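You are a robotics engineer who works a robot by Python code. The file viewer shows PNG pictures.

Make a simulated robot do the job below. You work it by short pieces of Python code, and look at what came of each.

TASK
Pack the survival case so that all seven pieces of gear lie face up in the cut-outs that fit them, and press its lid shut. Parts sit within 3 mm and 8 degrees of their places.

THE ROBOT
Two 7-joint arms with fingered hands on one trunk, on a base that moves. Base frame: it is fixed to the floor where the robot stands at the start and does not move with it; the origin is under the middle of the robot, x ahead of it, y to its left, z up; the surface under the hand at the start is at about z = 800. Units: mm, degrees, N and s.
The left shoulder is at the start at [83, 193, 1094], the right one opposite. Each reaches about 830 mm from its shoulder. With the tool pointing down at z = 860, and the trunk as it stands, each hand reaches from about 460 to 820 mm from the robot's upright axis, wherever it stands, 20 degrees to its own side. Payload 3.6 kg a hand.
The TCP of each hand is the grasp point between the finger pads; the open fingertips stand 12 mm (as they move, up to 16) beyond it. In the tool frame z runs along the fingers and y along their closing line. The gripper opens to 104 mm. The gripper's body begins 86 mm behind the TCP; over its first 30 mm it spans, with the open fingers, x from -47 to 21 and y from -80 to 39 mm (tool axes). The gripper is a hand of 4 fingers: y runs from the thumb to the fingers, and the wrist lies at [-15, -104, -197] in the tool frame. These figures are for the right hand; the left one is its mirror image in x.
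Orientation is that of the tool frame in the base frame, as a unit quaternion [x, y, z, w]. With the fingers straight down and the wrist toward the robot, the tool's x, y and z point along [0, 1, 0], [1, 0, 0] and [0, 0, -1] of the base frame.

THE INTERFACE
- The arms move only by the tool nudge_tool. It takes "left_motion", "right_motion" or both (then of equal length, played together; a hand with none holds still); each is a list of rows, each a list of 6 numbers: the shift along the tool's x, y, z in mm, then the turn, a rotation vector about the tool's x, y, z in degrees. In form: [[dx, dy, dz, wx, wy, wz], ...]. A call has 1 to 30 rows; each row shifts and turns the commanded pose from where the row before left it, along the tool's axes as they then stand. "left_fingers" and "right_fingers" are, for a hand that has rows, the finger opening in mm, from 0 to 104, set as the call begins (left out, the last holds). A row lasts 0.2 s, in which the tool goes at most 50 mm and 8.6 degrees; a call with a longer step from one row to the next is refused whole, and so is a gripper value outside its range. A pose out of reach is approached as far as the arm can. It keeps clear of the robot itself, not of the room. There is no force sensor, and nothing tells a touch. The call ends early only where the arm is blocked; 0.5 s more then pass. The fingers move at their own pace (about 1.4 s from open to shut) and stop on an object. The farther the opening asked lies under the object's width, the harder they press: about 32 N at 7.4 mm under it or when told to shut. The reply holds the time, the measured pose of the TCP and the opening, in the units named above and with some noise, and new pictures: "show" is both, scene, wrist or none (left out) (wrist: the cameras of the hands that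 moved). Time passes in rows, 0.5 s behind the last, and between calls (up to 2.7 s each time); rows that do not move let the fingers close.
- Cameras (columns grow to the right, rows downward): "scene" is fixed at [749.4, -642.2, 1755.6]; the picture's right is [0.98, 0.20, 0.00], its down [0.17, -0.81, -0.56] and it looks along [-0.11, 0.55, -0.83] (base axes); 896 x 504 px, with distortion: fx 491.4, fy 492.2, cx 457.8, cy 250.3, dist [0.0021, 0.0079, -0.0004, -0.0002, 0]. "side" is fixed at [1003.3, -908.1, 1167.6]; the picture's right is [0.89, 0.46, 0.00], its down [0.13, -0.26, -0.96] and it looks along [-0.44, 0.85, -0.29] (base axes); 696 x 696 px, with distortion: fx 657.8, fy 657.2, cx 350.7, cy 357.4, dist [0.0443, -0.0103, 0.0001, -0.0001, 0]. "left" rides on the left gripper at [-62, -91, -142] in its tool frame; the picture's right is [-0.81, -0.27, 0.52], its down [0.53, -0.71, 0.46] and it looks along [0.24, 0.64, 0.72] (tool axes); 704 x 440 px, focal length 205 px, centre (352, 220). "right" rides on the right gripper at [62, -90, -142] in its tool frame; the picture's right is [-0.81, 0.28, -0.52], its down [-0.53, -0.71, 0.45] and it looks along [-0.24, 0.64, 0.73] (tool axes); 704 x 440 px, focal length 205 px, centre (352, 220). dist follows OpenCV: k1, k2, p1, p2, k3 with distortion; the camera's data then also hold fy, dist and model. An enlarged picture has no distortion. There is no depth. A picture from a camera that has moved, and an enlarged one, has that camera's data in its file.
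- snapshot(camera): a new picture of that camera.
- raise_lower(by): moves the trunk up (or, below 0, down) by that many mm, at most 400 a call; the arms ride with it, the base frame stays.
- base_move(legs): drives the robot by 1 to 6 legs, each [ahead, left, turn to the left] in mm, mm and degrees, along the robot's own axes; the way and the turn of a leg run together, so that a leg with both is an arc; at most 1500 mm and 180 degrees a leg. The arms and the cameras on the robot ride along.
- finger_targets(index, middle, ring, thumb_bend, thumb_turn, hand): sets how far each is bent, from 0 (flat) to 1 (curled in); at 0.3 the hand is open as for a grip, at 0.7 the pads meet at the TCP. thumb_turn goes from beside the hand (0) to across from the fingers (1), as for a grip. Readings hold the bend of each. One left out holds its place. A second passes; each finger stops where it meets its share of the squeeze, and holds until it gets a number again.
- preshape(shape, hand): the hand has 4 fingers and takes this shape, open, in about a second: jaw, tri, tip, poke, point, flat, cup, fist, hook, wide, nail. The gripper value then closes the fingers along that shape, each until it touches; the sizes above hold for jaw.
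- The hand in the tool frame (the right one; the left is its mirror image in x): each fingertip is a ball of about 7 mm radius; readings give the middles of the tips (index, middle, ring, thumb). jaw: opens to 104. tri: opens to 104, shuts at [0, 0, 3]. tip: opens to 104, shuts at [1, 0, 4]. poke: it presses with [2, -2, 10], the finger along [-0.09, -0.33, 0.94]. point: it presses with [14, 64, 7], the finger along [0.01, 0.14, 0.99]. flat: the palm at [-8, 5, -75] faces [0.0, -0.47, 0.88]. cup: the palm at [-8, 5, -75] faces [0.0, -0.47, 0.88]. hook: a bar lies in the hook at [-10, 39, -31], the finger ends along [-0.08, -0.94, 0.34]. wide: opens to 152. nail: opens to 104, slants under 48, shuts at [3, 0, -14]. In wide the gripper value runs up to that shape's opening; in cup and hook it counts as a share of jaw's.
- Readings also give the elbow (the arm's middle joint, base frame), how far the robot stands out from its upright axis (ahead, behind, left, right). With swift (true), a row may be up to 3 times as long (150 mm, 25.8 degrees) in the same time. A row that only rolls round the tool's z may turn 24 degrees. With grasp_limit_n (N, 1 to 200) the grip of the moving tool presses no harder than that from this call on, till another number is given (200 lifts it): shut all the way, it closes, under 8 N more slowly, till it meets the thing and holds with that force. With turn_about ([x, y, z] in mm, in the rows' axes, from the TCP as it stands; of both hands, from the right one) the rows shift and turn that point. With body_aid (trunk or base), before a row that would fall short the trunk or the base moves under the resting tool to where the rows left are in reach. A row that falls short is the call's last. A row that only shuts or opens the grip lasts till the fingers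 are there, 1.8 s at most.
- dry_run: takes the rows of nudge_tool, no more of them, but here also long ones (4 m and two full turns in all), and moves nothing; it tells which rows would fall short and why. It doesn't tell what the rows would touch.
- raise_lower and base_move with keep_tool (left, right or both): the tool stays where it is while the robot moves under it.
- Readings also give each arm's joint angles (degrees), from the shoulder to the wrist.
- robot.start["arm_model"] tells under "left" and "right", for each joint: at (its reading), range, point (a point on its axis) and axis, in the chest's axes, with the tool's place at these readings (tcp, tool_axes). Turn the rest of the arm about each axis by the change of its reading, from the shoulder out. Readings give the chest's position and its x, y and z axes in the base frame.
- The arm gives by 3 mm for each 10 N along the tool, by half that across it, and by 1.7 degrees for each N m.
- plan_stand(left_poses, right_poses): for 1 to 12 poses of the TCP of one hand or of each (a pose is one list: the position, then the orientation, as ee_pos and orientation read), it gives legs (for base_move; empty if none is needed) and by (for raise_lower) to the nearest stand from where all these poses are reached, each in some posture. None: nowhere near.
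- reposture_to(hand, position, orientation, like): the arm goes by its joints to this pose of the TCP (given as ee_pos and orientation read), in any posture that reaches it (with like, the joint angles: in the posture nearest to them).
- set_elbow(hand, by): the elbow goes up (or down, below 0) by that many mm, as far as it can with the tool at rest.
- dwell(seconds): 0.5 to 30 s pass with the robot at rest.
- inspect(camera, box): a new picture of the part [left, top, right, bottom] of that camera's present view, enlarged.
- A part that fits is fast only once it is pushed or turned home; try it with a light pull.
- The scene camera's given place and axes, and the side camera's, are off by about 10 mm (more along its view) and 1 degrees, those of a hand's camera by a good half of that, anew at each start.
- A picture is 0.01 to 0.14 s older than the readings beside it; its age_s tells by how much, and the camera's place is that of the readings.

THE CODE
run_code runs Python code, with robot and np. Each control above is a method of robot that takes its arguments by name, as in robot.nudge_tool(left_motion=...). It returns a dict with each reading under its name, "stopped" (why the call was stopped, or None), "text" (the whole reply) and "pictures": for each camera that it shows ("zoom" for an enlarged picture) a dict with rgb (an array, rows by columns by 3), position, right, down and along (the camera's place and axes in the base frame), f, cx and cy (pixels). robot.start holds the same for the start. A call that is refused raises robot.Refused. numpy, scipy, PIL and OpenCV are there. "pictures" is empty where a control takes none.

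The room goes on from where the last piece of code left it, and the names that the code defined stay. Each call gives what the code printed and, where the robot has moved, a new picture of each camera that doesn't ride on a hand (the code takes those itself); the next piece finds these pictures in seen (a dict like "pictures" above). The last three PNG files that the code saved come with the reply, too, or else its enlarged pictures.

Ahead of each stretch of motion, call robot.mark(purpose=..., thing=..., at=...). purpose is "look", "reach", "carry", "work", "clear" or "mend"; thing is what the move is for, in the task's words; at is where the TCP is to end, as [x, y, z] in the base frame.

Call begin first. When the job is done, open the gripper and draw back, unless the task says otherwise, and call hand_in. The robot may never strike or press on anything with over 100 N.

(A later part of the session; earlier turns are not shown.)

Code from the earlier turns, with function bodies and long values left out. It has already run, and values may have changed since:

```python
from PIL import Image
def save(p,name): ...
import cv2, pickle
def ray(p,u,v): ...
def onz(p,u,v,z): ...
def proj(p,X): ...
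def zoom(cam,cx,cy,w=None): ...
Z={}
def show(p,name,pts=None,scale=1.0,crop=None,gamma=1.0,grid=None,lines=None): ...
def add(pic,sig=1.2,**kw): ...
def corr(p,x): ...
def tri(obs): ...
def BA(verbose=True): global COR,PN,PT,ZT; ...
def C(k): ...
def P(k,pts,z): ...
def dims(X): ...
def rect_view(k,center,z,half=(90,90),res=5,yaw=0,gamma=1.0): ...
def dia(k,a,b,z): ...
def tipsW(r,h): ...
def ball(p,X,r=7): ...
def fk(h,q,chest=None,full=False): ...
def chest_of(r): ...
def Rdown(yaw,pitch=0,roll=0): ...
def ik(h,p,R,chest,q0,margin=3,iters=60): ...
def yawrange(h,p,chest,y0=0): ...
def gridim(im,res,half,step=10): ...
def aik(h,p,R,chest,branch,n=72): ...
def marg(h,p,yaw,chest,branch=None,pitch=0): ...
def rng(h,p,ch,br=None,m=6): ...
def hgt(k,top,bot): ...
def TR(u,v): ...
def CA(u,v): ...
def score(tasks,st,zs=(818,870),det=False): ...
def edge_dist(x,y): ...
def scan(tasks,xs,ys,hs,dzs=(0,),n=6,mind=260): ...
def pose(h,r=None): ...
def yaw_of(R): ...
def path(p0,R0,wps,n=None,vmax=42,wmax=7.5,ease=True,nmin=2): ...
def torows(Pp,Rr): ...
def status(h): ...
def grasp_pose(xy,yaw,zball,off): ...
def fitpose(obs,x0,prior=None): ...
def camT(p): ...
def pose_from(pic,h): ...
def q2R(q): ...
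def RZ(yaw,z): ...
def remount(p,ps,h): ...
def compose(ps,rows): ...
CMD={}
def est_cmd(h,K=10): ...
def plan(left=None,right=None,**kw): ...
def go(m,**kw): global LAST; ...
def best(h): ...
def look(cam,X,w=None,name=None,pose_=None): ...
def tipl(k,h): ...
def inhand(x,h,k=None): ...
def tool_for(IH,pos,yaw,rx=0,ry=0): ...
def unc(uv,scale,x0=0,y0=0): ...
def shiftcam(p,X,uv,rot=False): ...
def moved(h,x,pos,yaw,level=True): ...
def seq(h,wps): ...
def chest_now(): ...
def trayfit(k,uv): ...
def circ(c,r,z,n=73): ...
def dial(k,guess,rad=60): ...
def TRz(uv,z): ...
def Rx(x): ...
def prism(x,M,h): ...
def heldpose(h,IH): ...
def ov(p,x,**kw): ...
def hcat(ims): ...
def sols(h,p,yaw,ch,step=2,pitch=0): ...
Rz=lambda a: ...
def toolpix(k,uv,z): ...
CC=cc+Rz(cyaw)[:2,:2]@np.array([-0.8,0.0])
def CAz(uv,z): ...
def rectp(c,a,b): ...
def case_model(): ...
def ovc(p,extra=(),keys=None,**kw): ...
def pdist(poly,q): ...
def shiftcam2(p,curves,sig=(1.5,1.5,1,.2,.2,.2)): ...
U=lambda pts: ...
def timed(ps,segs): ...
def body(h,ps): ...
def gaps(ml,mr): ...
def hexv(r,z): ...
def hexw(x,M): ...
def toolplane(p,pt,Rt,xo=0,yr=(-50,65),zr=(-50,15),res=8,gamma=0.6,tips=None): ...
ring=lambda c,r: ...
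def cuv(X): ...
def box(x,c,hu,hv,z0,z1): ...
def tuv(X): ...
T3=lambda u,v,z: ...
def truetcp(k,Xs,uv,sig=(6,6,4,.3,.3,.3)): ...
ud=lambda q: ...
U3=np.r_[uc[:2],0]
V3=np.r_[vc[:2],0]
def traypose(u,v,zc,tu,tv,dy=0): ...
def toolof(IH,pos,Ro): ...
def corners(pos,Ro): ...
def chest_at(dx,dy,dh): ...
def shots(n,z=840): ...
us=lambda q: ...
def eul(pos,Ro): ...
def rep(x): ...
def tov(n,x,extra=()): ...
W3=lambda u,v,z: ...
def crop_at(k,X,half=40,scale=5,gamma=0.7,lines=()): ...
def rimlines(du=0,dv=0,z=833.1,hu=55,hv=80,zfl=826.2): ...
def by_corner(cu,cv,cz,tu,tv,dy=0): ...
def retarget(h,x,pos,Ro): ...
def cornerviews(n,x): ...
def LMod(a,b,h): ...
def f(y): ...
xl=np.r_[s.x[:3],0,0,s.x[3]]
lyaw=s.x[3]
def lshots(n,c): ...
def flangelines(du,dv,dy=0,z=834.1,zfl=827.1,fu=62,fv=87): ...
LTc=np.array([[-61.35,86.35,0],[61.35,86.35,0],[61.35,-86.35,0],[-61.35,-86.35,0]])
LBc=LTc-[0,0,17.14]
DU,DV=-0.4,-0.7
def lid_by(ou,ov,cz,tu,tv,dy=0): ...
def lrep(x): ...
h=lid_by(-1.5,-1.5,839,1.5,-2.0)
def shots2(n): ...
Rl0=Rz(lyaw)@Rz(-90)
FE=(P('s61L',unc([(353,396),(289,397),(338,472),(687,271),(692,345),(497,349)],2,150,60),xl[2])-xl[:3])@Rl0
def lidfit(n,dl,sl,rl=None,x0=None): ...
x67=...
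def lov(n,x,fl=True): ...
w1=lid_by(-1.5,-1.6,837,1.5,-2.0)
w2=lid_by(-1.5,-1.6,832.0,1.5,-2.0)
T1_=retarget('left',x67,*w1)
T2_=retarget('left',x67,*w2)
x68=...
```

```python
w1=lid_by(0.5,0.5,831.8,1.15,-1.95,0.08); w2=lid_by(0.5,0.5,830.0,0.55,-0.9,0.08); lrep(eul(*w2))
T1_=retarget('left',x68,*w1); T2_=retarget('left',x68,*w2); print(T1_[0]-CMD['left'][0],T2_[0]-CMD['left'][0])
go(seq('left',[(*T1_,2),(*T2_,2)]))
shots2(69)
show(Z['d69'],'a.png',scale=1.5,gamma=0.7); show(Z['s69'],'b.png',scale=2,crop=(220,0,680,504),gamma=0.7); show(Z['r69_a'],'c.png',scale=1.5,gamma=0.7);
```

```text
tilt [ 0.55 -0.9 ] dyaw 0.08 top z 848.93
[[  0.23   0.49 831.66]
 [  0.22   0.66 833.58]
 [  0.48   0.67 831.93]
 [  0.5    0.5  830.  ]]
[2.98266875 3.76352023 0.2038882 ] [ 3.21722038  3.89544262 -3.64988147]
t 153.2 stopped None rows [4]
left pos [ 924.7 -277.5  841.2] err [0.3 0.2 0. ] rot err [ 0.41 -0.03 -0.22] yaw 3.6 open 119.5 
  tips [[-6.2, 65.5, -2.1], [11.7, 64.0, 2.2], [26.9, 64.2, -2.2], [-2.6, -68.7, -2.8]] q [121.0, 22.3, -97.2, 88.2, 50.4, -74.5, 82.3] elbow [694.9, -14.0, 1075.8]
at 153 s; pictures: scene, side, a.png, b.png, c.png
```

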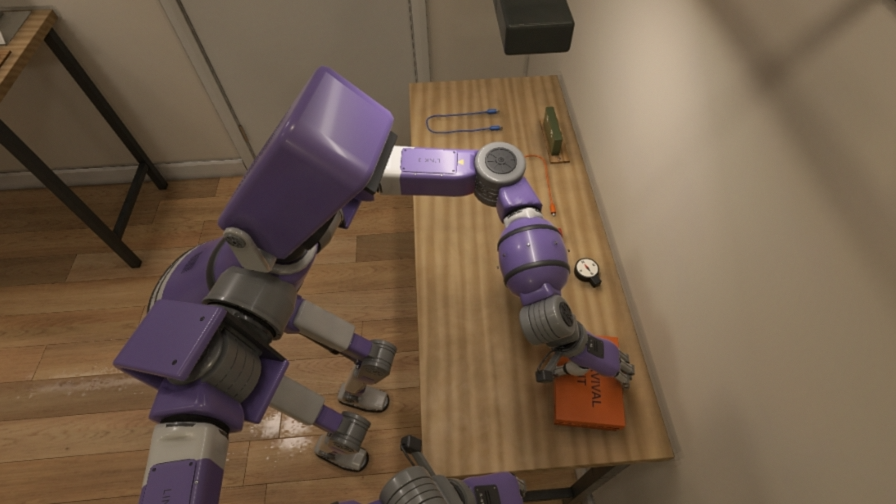

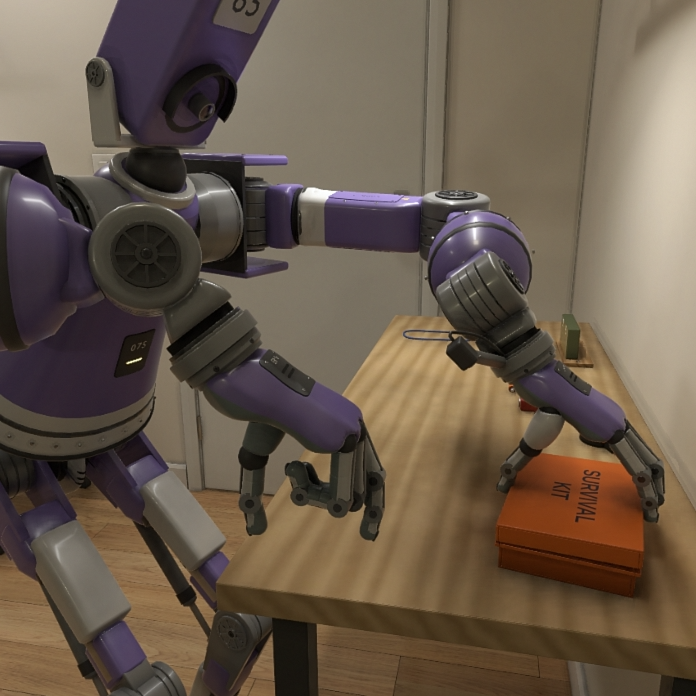

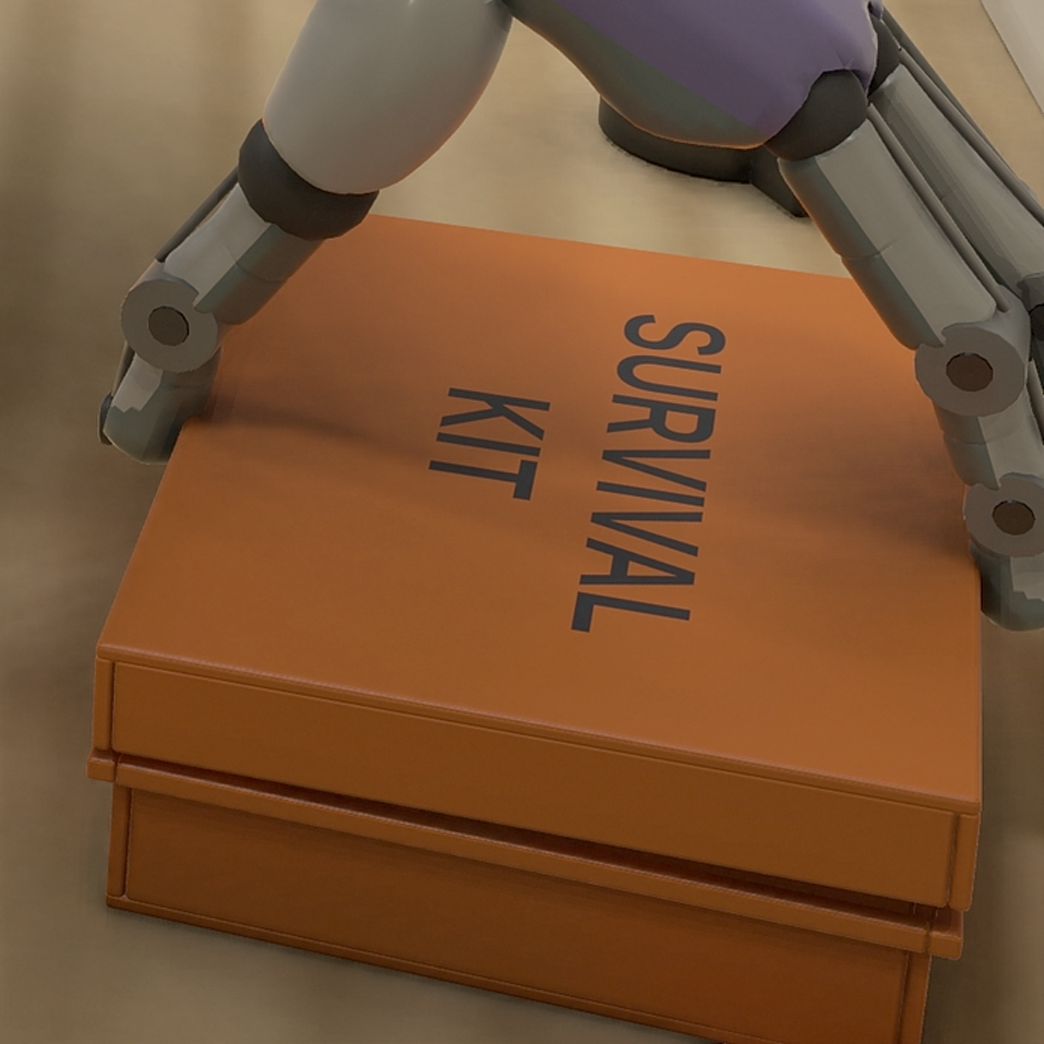

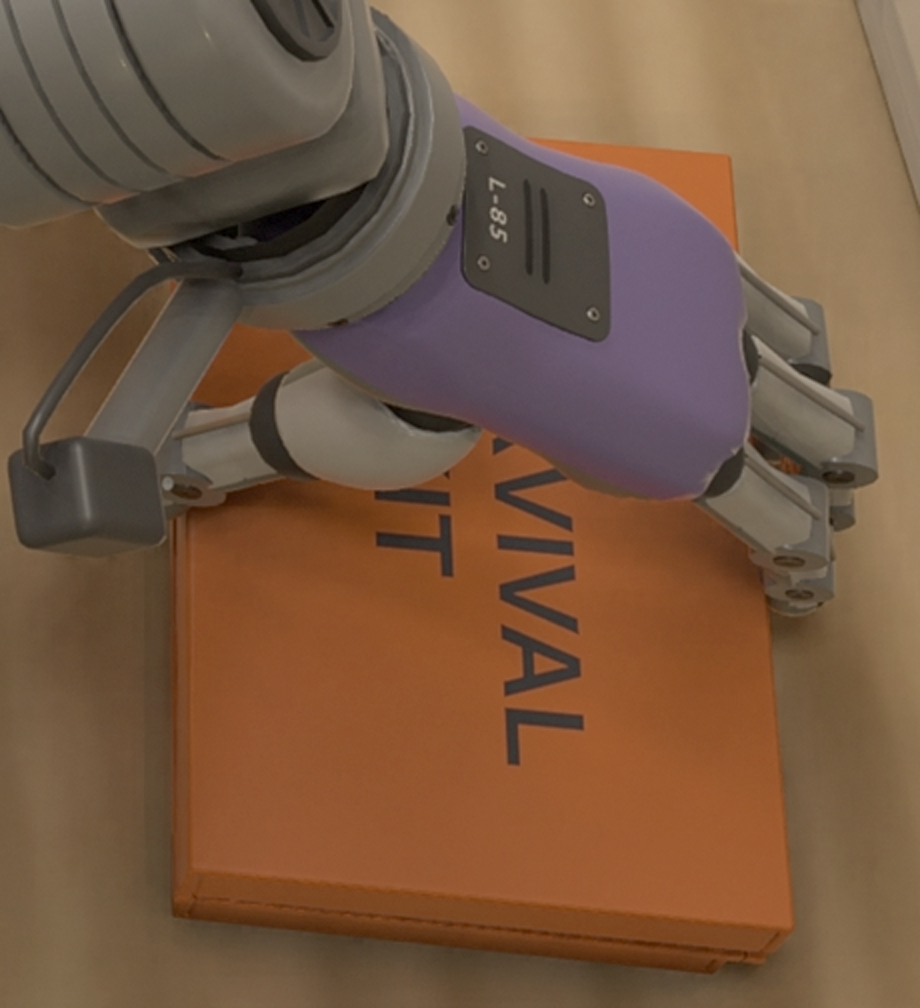

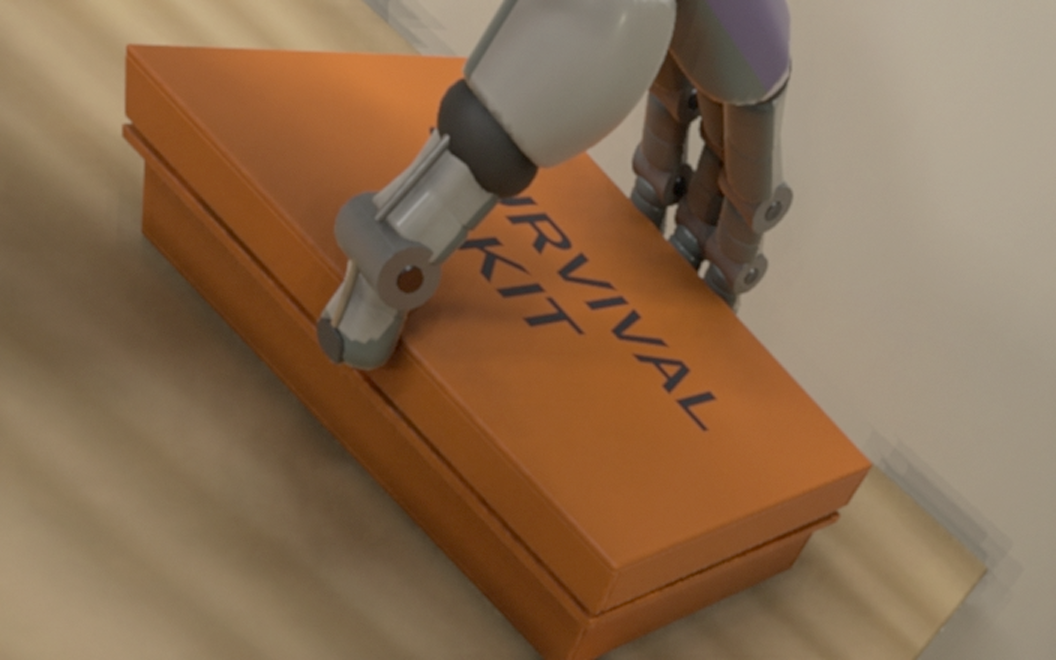

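```python
x69=lidfit(69,[(LTc[3],(97,645)),(LTc[2],(982,803)),(LBc[3],(93,747)),(LBc[2],(972,911)),(FE[0],(577,591)),(FE[1],(571,630)),(FE[2],(690,620)),(FE[3],(450,387)),(FE[4],(550,401)),(FE[5],(529,501))],
 [(LTc[1],(730,154)),(LTc[2],(793,928)),(LTc[3],(190,868)),(FE[0],(504,707)),(FE[1],(507,765)),(FE[2],(583,731)),(FE[5],(454,577))],x0=eul(*w2))
L=flangelines(DU+1.2,DV+0.2,zfl=827.8,fu=61.35,fv=86.35)[3:]+prism(x69,LTc,17.14); rows=[]
for ln in((),L):
  for k,h_,sc in(('d69',50,3),):
    rows.append(np.hstack([crop_at(k,W3(u,v,829),h_,sc,lines=ln)[0] for u,v in[(-58,-85),(-20,-85),(20,-85),(58,-85)]]))
Image.fromarray(np.vstack(rows)).save('a.png'); show(Z['l69_a'],'b.png',scale=1.7,gamma=0.7);
```

```text
fit [ 921.9  -274.09  848.86    0.37   -1.18    4.99] sd [0.09 0.19 0.17 0.12 0.12 0.09] maxres 1.5
tilt [ 0.37 -1.18] dyaw 0.05 top z 848.86
[[  1.91   1.13 831.01]
 [  1.88   1.24 833.54]
 [  2.06   1.24 832.43]
 [  2.09   1.13 829.9 ]]
at 153 s; pictures: a.png, b.png
```

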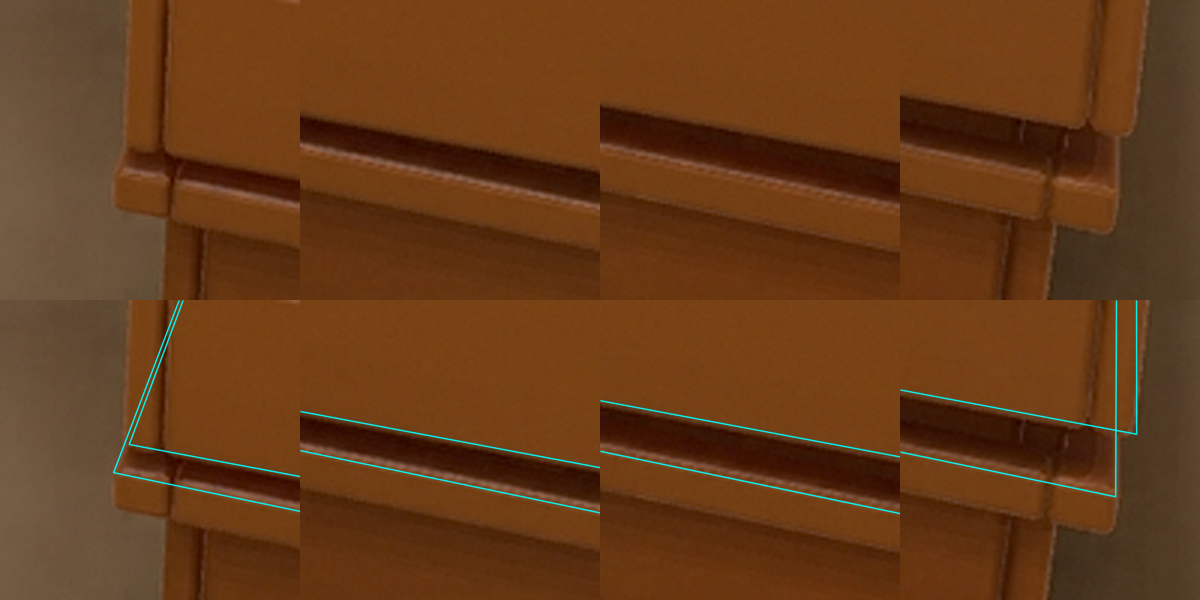

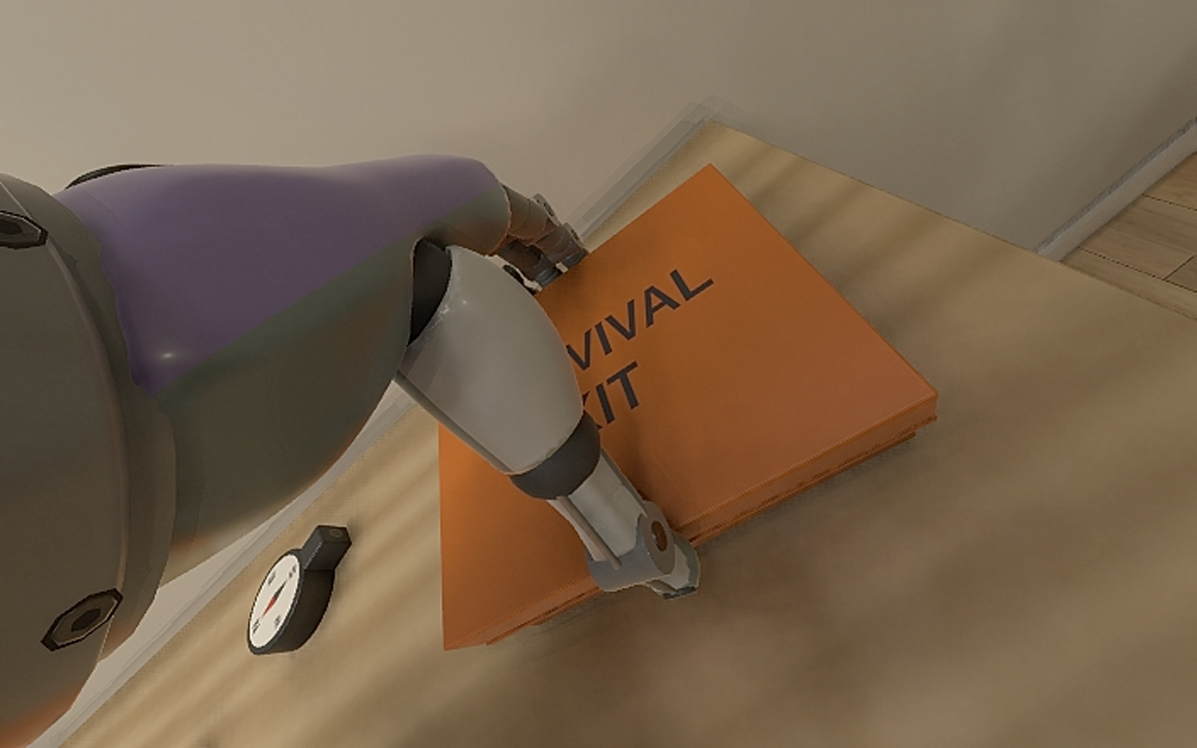

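```python
DU,DV=DU+1.2,DV+0.2
w2=lid_by(0.2,0.2,828.0,0,0,0.03)
T2_=retarget('left',x69,*w2); print(T2_[0]-CMD['left'][0])
go(seq('left',[(*T2_,2)]))
shots2(70)
show(Z['d70'],'a.png',scale=1.5,gamma=0.7); show(Z['s70'],'b.png',scale=2,crop=(220,0,680,504),gamma=0.7); show(Z['r70_a'],'c.png',scale=1.5,gamma=0.7);
```

```text
[-0.37823039 -0.72573709 -3.73547631]
t 154.0 stopped None rows [2]
left pos [ 925.4 -279.6  839.2] err [ 1.3 -1.1  1.8] rot err [ 0.12 -0.31  0.05] yaw 3.8 open 117.7 
  tips [[-6.5, 64.5, -2.6], [11.7, 64.0, 2.2], [26.9, 62.7, -1.7], [0.1, -70.0, -3.7]] q [121.2, 22.1, -97.6, 87.2, 51.8, -73.5, 82.0] elbow [698.0, -11.9, 1077.3]
at 154 s; pictures: scene, side, a.png, b.png, c.png
```

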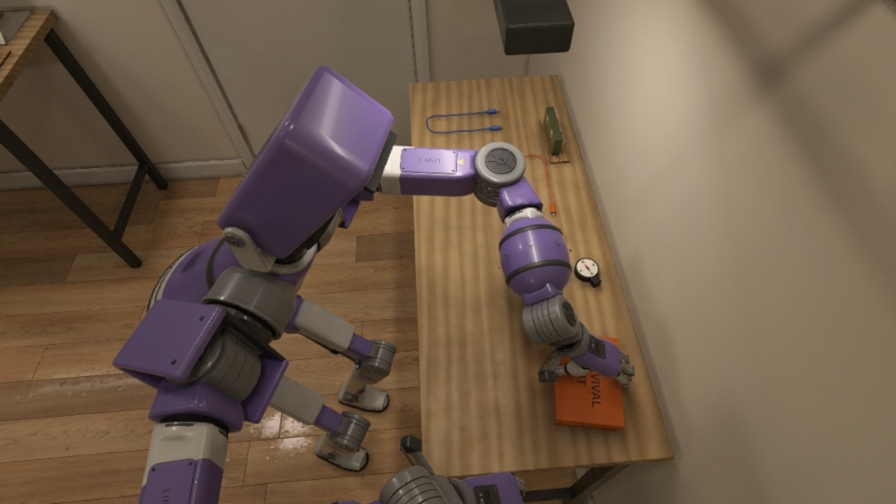

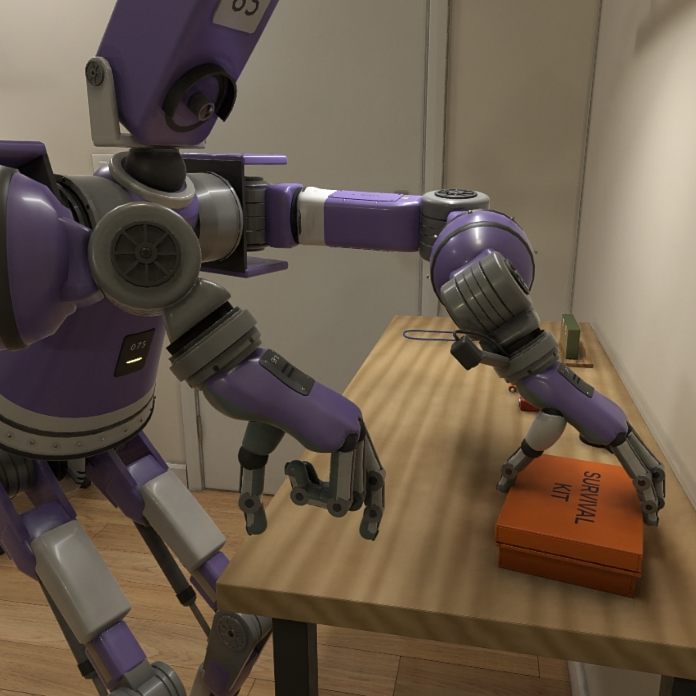

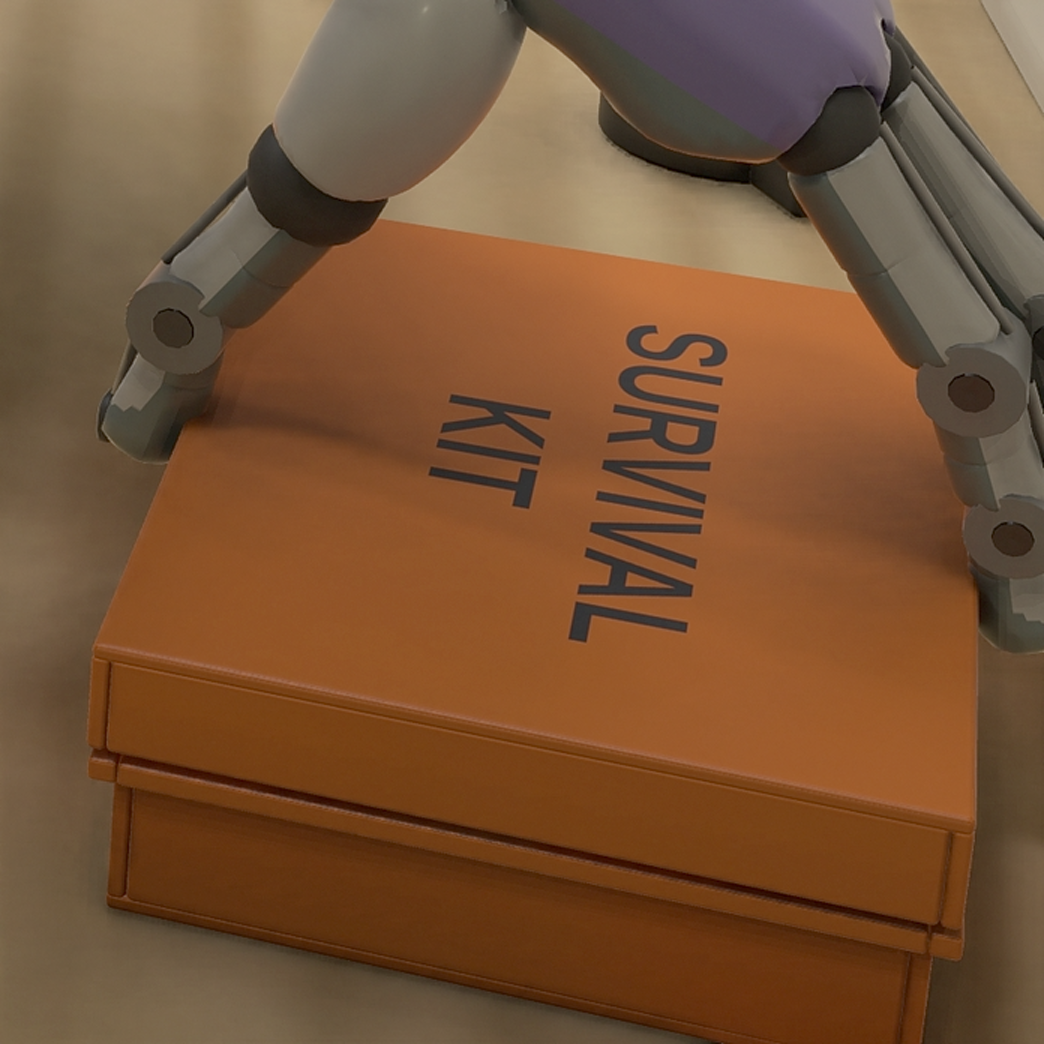

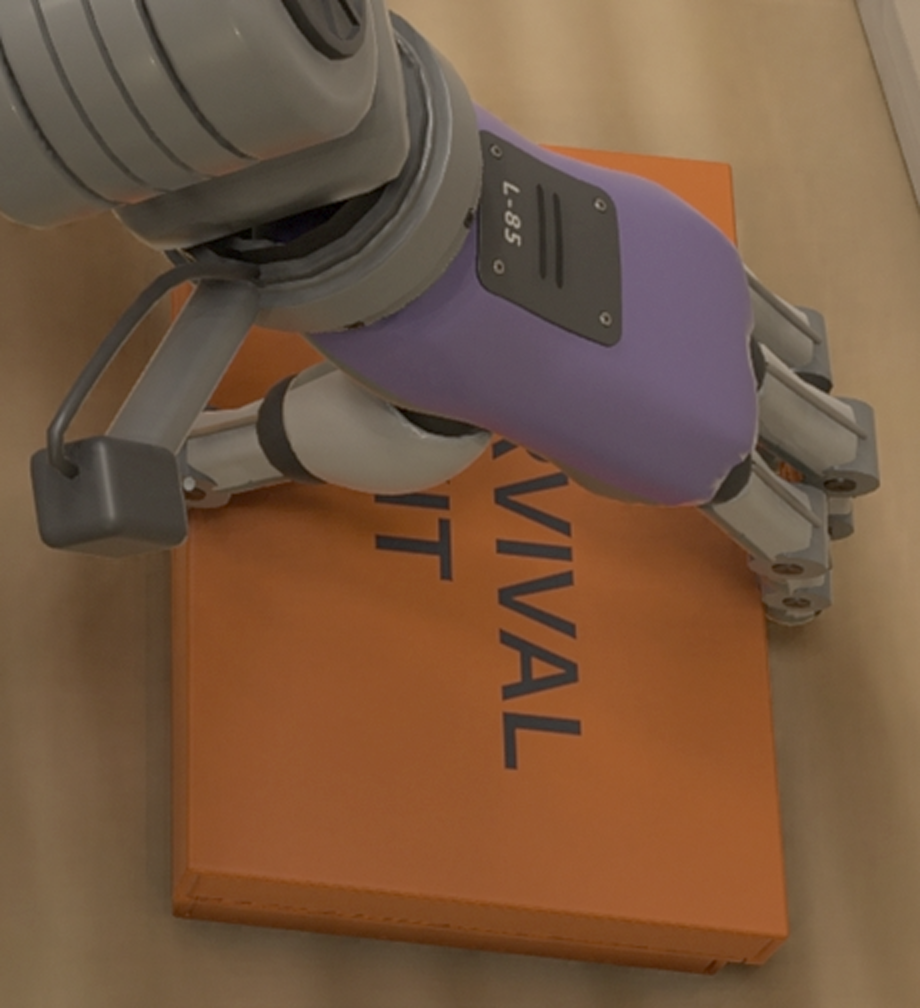

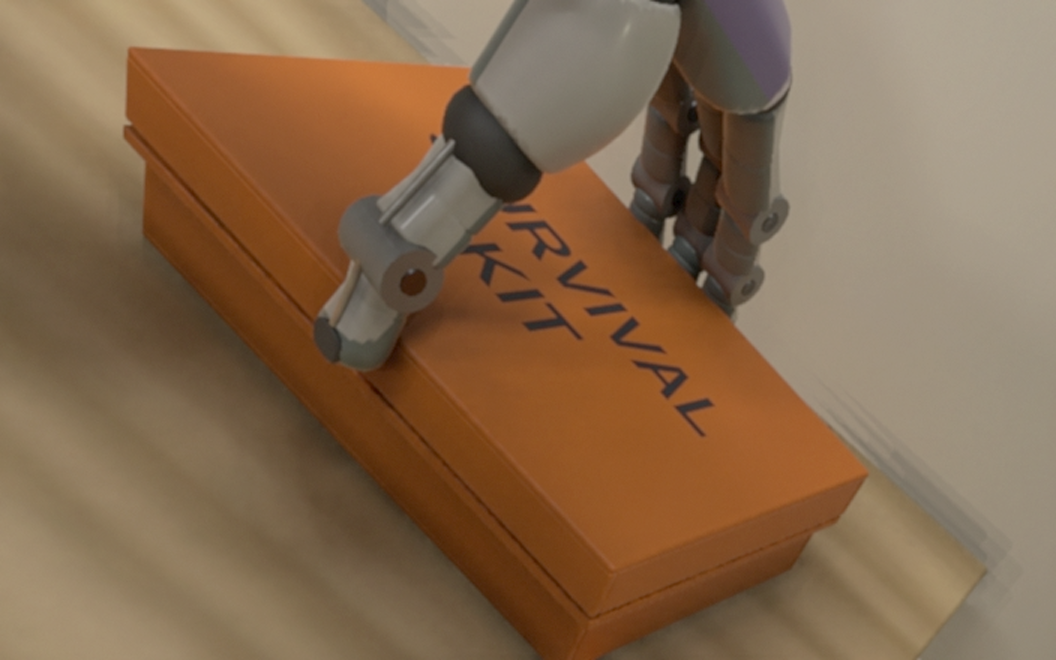

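```python
x70=lidfit(70,[(LTc[3],(93,644)),(LTc[2],(976,822)),(LBc[3],(89,747)),(LBc[2],(965,930)),(FE[0],(576,601)),(FE[1],(569,640)),(FE[2],(687,633)),(FE[3],(451,394)),(FE[4],(551,410)),(FE[5],(528,510))],
 [(LTc[1],(730,163)),(LTc[2],(789,935)),(LTc[3],(188,868)),(FE[0],(502,711)),(FE[1],(505,768)),(FE[2],(581,735)),(FE[5],(453,581))],x0=eul(*w2))
look('side',W3(0,-86,829),w=116,name='d70z'); show(Z['d70z'],'a.png',scale=1.8,crop=(0,180,696,520),gamma=0.6);
```

```text
fit [ 922.12 -274.4   847.27    0.24    0.04    4.63] sd [0.09 0.19 0.17 0.12 0.12 0.09] maxres 1.65
tilt [0.24 0.04] dyaw -0.31 top z 847.27
[[  1.08   0.94 830.53]
 [  1.08   0.28 830.45]
 [  0.15   0.28 829.73]
 [  0.15   0.95 829.81]]
at 154 s; pictures: a.png
```

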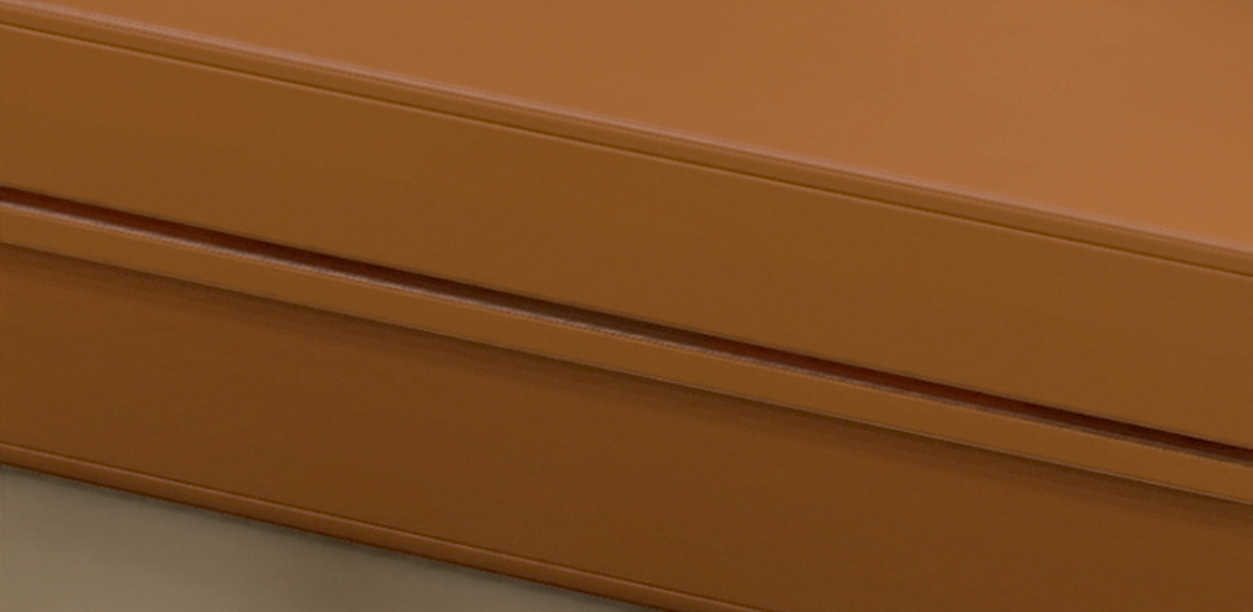

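```python
p,R=CMD['left']
robot.mark(purpose='work',thing='lid',at=(p+[0,0,-8]).round(1).tolist())
m=seq('left',[(p,R,2),(p+[0,0,-8],R,4)])
go(m,left_fingers=0,grasp_limit_n=28)
shots2(71); look('side',W3(0,-86,829),w=116,name='d71z')
show(Z['d71'],'a.png',scale=1.5,gamma=0.7); show(Z['d71z'],'b.png',scale=1.8,crop=(0,180,696,520),gamma=0.6); show(Z['r71_a'],'c.png',scale=1.5,gamma=0.7);
```

```text
t 155.4 stopped None rows [6]
left pos [ 925.4 -280.1  839.5] err [ 1.3 -1.6 10.1] rot err [ 0.03 -0.23 -0.11] yaw 3.6 open 113.6 
  tips [[-5.7, 64.1, -0.8], [10.9, 62.8, 1.6], [27.8, 62.7, -0.3], [-1.2, -68.8, -3.4]] q [121.0, 22.1, -97.3, 86.9, 51.8, -73.3, 81.7] elbow [696.1, -11.5, 1080.6]
at 155 s; pictures: scene, side, a.png, b.png, c.png
```

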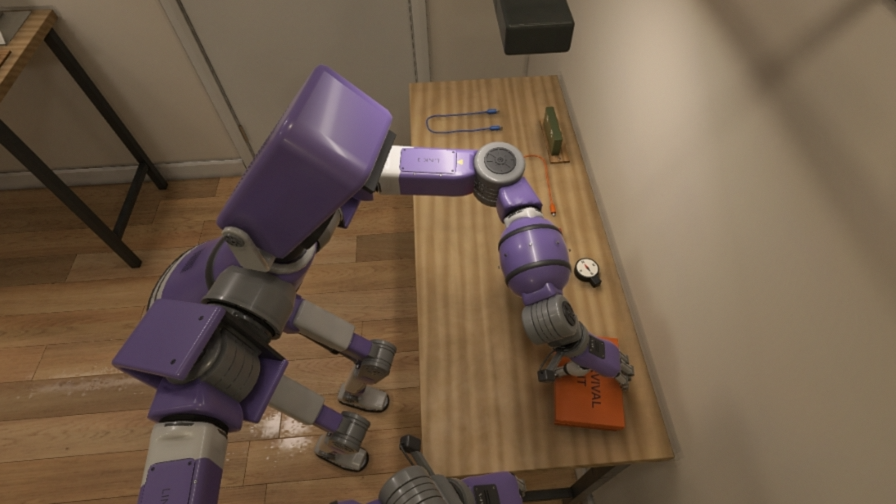

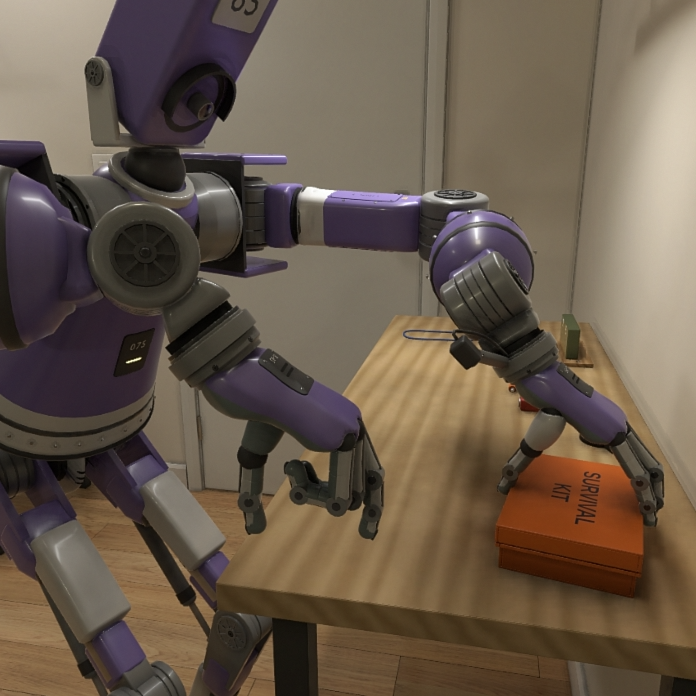

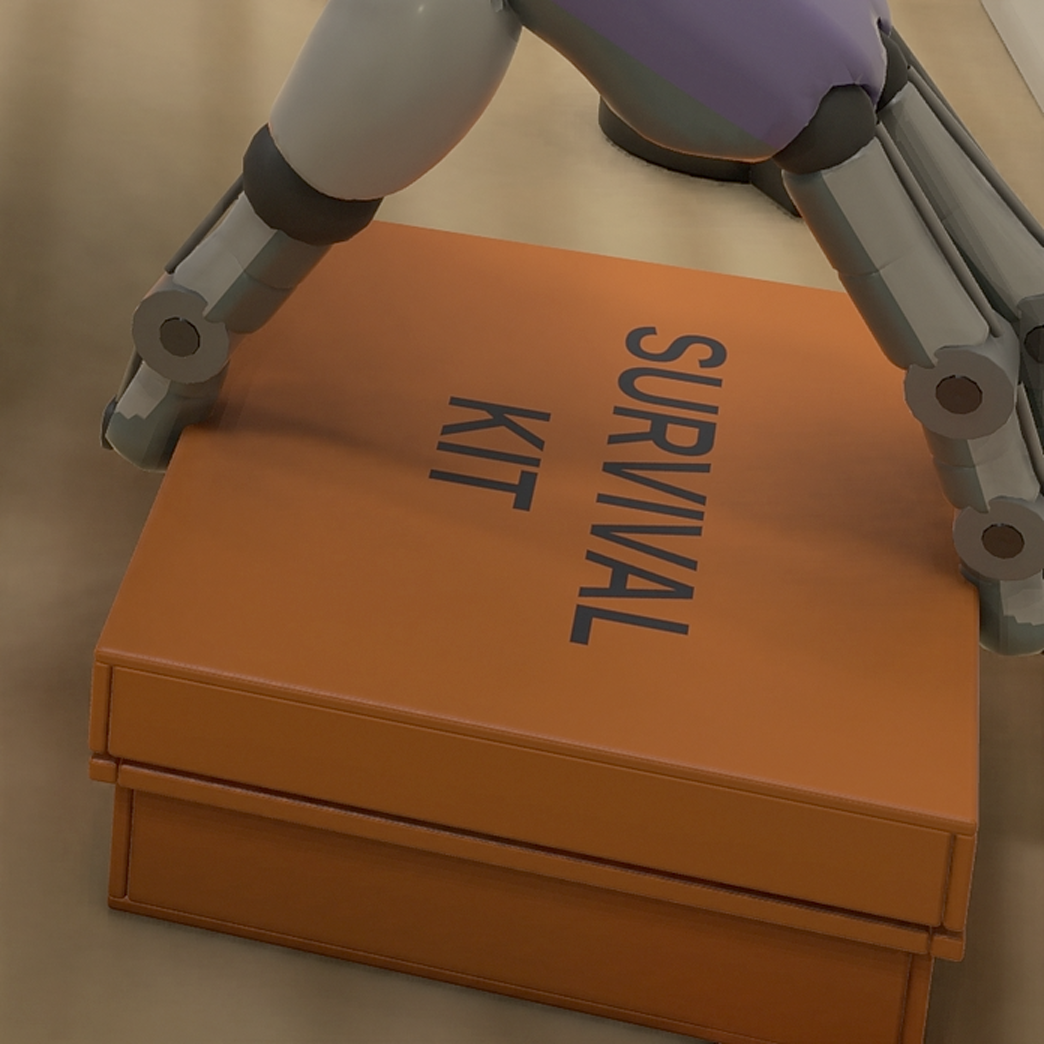

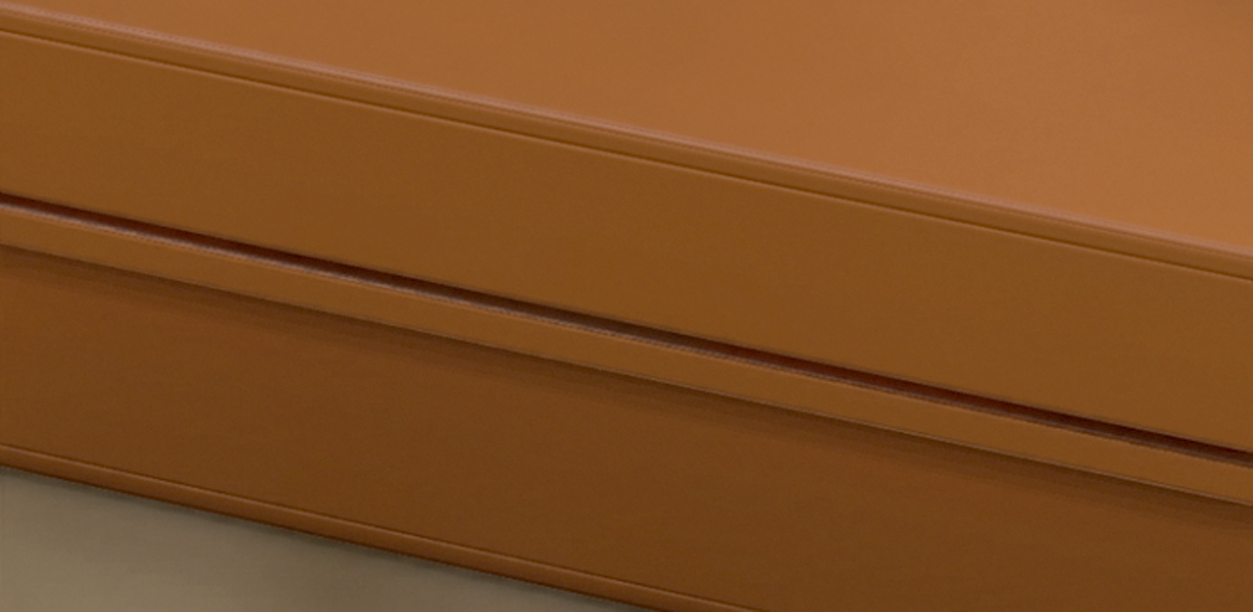

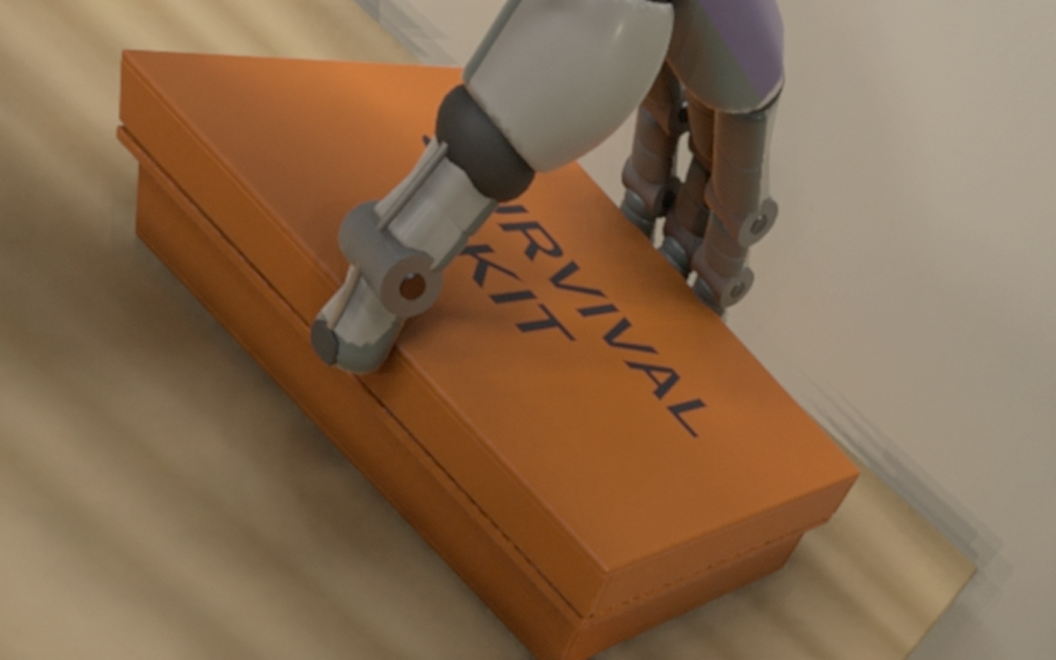

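```python
def vplane(k,v,ur=(-70,70),zr=(797,852),res=8,gamma=0.6):
    p=C(k); us_=np.arange(ur[0],ur[1],1/res); zs=np.arange(zr[1],zr[0],-1/res)
    a,b=np.meshgrid(us_,zs); X=np.r_[CC[:2],0]+a[...,None]*U3+v*V3+b[...,None]*np.array([0,0,1.])
    uv=proj(p,X.reshape(-1,3)).reshape(*a.shape,2).astype(np.float32)
    im=cv2.remap(p['rgb'],uv[...,0],uv[...,1],cv2.INTER_CUBIC); return (255*(im/255.)**gamma).astype(np.uint8),zs
look('side',W3(52,-86,829),w=116,name='d71y'); look('side',W3(-52,-86,829),w=116,name='d71x')
ims=[]
for k,dv in(('d66',-0.7),('d70',-0.5),('d71',-0.5)):
    im,zs=vplane(k,dv-86.35,zr=(818,852))
    for z in range(820,852,5): r=int((852-z)*8); cv2.line(im,(0,r),(30,r),(0,255,255),1); cv2.putText(im,str(z),(32,r+4),0,0.4,(0,255,0),1)
    ims.append(im)
Image.fromarray(np.vstack(ims)).save('a.png')
for k in('d66','d70z','d71z'):
    im,zs=vplane(k,-0.5-86.35,ur=(-35,35),zr=(822,835),res=4,gamma=1); print(k,dict(zip(zs.round(2).tolist(),im[...,0].mean(1).round().astype(int).tolist())))
a=crop_at('d71y',W3(60,-87,830),50,6,0.6)[0]; b=crop_at('d71x',W3(-58,-87,830),50,6,0.6)[0]; Image.fromarray(np.hstack([b,a])).save('b.png')
```

```text
d66 {835.0: 85, 834.75: 85, 834.5: 84, 834.25: 84, 834.0: 83, 833.75: 83, 833.5: 81, 833.25: 79, 833.0: 77, 832.75: 74, 832.5: 71, 832.25: 69, 832.0: 66, 831.75: 64, 831.5: 61, 831.25: 59, 831.0: 57, 830.75: 54, 830.5: 51, 830.25: 51, 830.0: 68, 829.75: 74, 829.5: 77, 829.25: 80, 829.0: 86, 828.75: 93, 828.5: 100, 828.25: 114, 828.0: 130, 827.75: 106, 827.5: 101, 827.25: 90, 827.0: 83, 826.75: 83, 826.5: 82, 826.25: 82, 826.0: 81, 825.75: 81, 825.5: 81, 825.25: 81, 825.0: 80, 824.75: 74, 824.5: 70, 824.25: 52, 824.0: 48, 823.75: 49, 823.5: 52, 823.25: 55, 823.0: 56, 822.75: 57, 822.5: 58, 822.25: 58}
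d70z {835.0: 83, 834.75: 83, 834.5: 83, 834.25: 83, 834.0: 83, 833.75: 83, 833.5: 83, 833.25: 82, 833.0: 82, 832.75: 82, 832.5: 82, 832.25: 82, 832.0: 82, 831.75: 82, 831.5: 82, 831.25: 81, 831.0: 81, 830.75: 81, 830.5: 80, 830.25: 75, 830.0: 64, 829.75: 47, 829.5: 29, 829.25: 28, 829.0: 32, 828.75: 34, 828.5: 39, 828.25: 65, 828.0: 78, 827.75: 89, 827.5: 85, 827.25: 80, 827.0: 79, 826.75: 79, 826.5: 78, 826.25: 78, 826.0: 78, 825.75: 78, 825.5: 78, 825.25: 77, 825.0: 72, 824.75: 66, 824.5: 48, 824.25: 41, 824.0: 44, 823.75: 50, 823.5: 50, 823.25: 51, 823.0: 52, 822.75: 56, 822.5: 58, 822.25: 58}
d71z {835.0: 84, 834.75: 84, 834.5: 84, 834.25: 84, 834.0: 84, 833.75: 84, 833.5: 84, 833.25: 84, 833.0: 84, 832.75: 84, 832.5: 84, 832.25: 84, 832.0: 84, 831.75: 84, 831.5: 83, 831.25: 83, 831.0: 83, 830.75: 82, 830.5: 82, 830.25: 82, 830.0: 81, 829.75: 75, 829.5: 63, 829.25: 42, 829.0: 26, 828.75: 29, 828.5: 32, 828.25: 41, 828.0: 64, 827.75: 75, 827.5: 89, 827.25: 81, 827.0: 80, 826.75: 79, 826.5: 79, 826.25: 78, 826.0: 78, 825.75: 78, 825.5: 78, 825.25: 78, 825.0: 76, 824.75: 67, 824.5: 61, 824.25: 41, 824.0: 42, 823.75: 47, 823.5: 50, 823.25: 51, 823.0: 52, 822.75: 54, 822.5: 58, 822.25: 58}
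at 155 s; pictures: a.png, b.png
```

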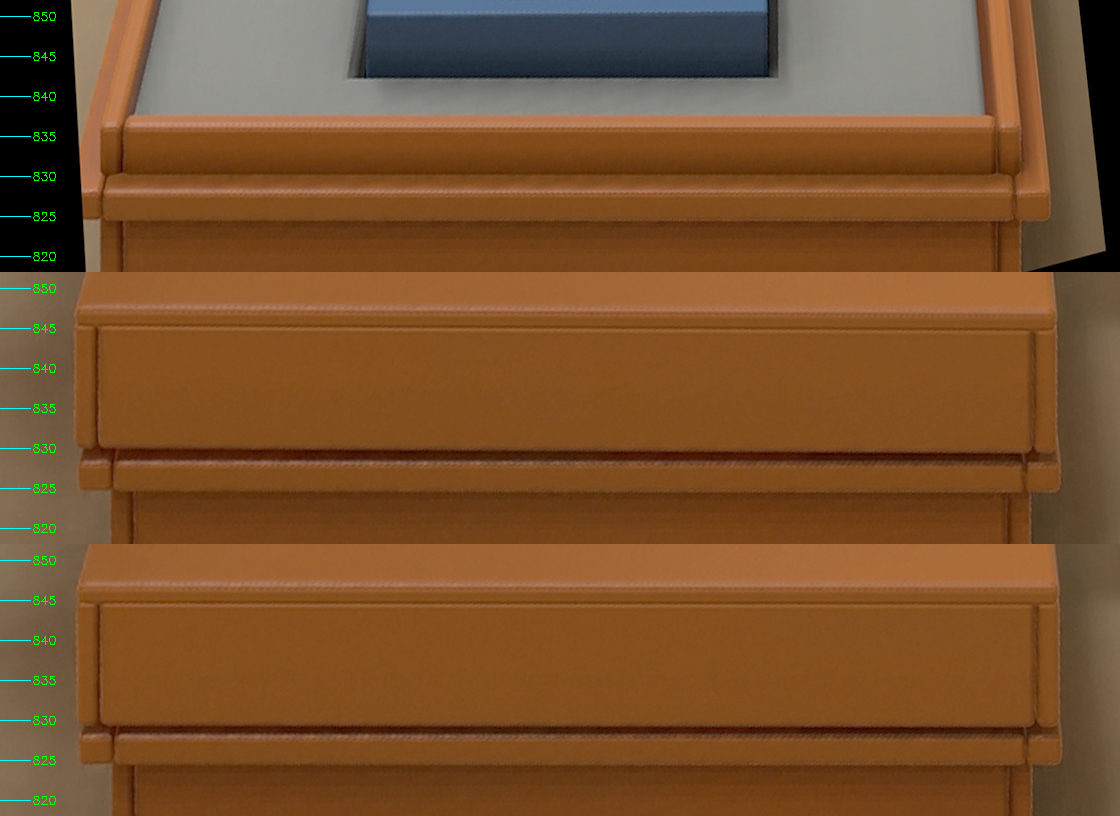

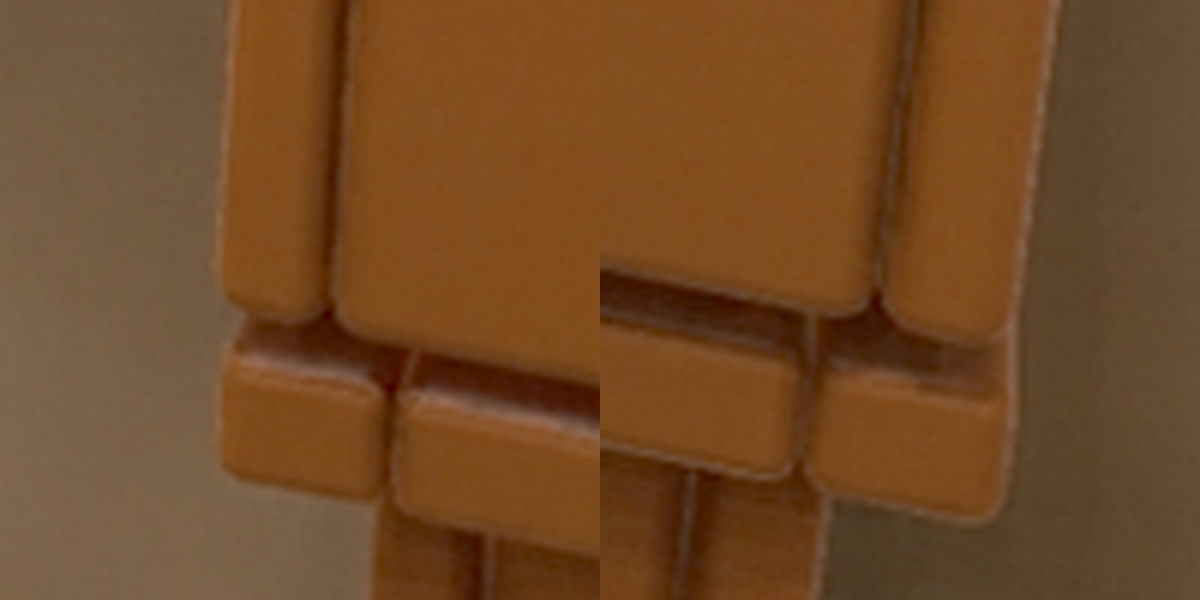

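```python
p,R=CMD['left']
robot.mark(purpose='work',thing='lid',at=(p+[0,0,-5.5]).round(1).tolist())
go(seq('left',[(p+[0,0,-5.5],R,3)]))
shots2(72); look('side',W3(0,-86,829),w=116,name='d72z')
show(Z['d72'],'a.png',scale=1.5,gamma=0.7); show(Z['d72z'],'b.png',scale=1.8,crop=(0,180,696,520),gamma=0.6)
def prof(k):
    im,zs=vplane(k,-0.5-86.35,ur=(-35,35),zr=(823,832),res=4,gamma=1); print(k,dict(zip(zs.round(2).tolist(),im[...,0].mean(1).round().astype(int).tolist())))
prof('d71z'); prof('d72z')
```

```text
t 156.3 stopped None rows [3]
left pos [ 924.8 -279.3  838.2] err [ 0.7 -0.8 14.3] rot err [-0.2  -0.32 -0.03] yaw 3.7 open 114.5 
  tips [[-5.0, 65.0, -0.9], [11.7, 64.1, 1.5], [28.7, 64.1, -2.6], [0.0, -69.1, -1.8]] q [120.7, 21.9, -97.3, 86.7, 51.7, -73.2, 81.7] elbow [695.9, -12.8, 1077.0]
d71z {832.0: 84, 831.75: 84, 831.5: 83, 831.25: 83, 831.0: 83, 830.75: 82, 830.5: 82, 830.25: 82, 830.0: 81, 829.75: 75, 829.5: 63, 829.25: 42, 829.0: 26, 828.75: 29, 828.5: 32, 828.25: 41, 828.0: 64, 827.75: 75, 827.5: 89, 827.25: 81, 827.0: 80, 826.75: 79, 826.5: 79, 826.25: 78, 826.0: 78, 825.75: 78, 825.5: 78, 825.25: 78, 825.0: 76, 824.75: 67, 824.5: 61, 824.25: 41, 824.0: 42, 823.75: 47, 823.5: 50, 823.25: 51}
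d72z {832.0: 84, 831.75: 83, 831.5: 83, 831.25: 83, 831.0: 83, 830.75: 82, 830.5: 82, 830.25: 82, 830.0: 82, 829.75: 82, 829.5: 81, 829.25: 80, 829.0: 73, 828.75: 59, 828.5: 42, 828.25: 46, 828.0: 72, 827.75: 79, 827.5: 90, 827.25: 82, 827.0: 80, 826.75: 79, 826.5: 79, 826.25: 79, 826.0: 78, 825.75: 78, 825.5: 78, 825.25: 78, 825.0: 76, 824.75: 68, 824.5: 62, 824.25: 41, 824.0: 42, 823.75: 47, 823.5: 50, 823.25: 51}
at 156 s; pictures: scene, side, a.png, b.png
```

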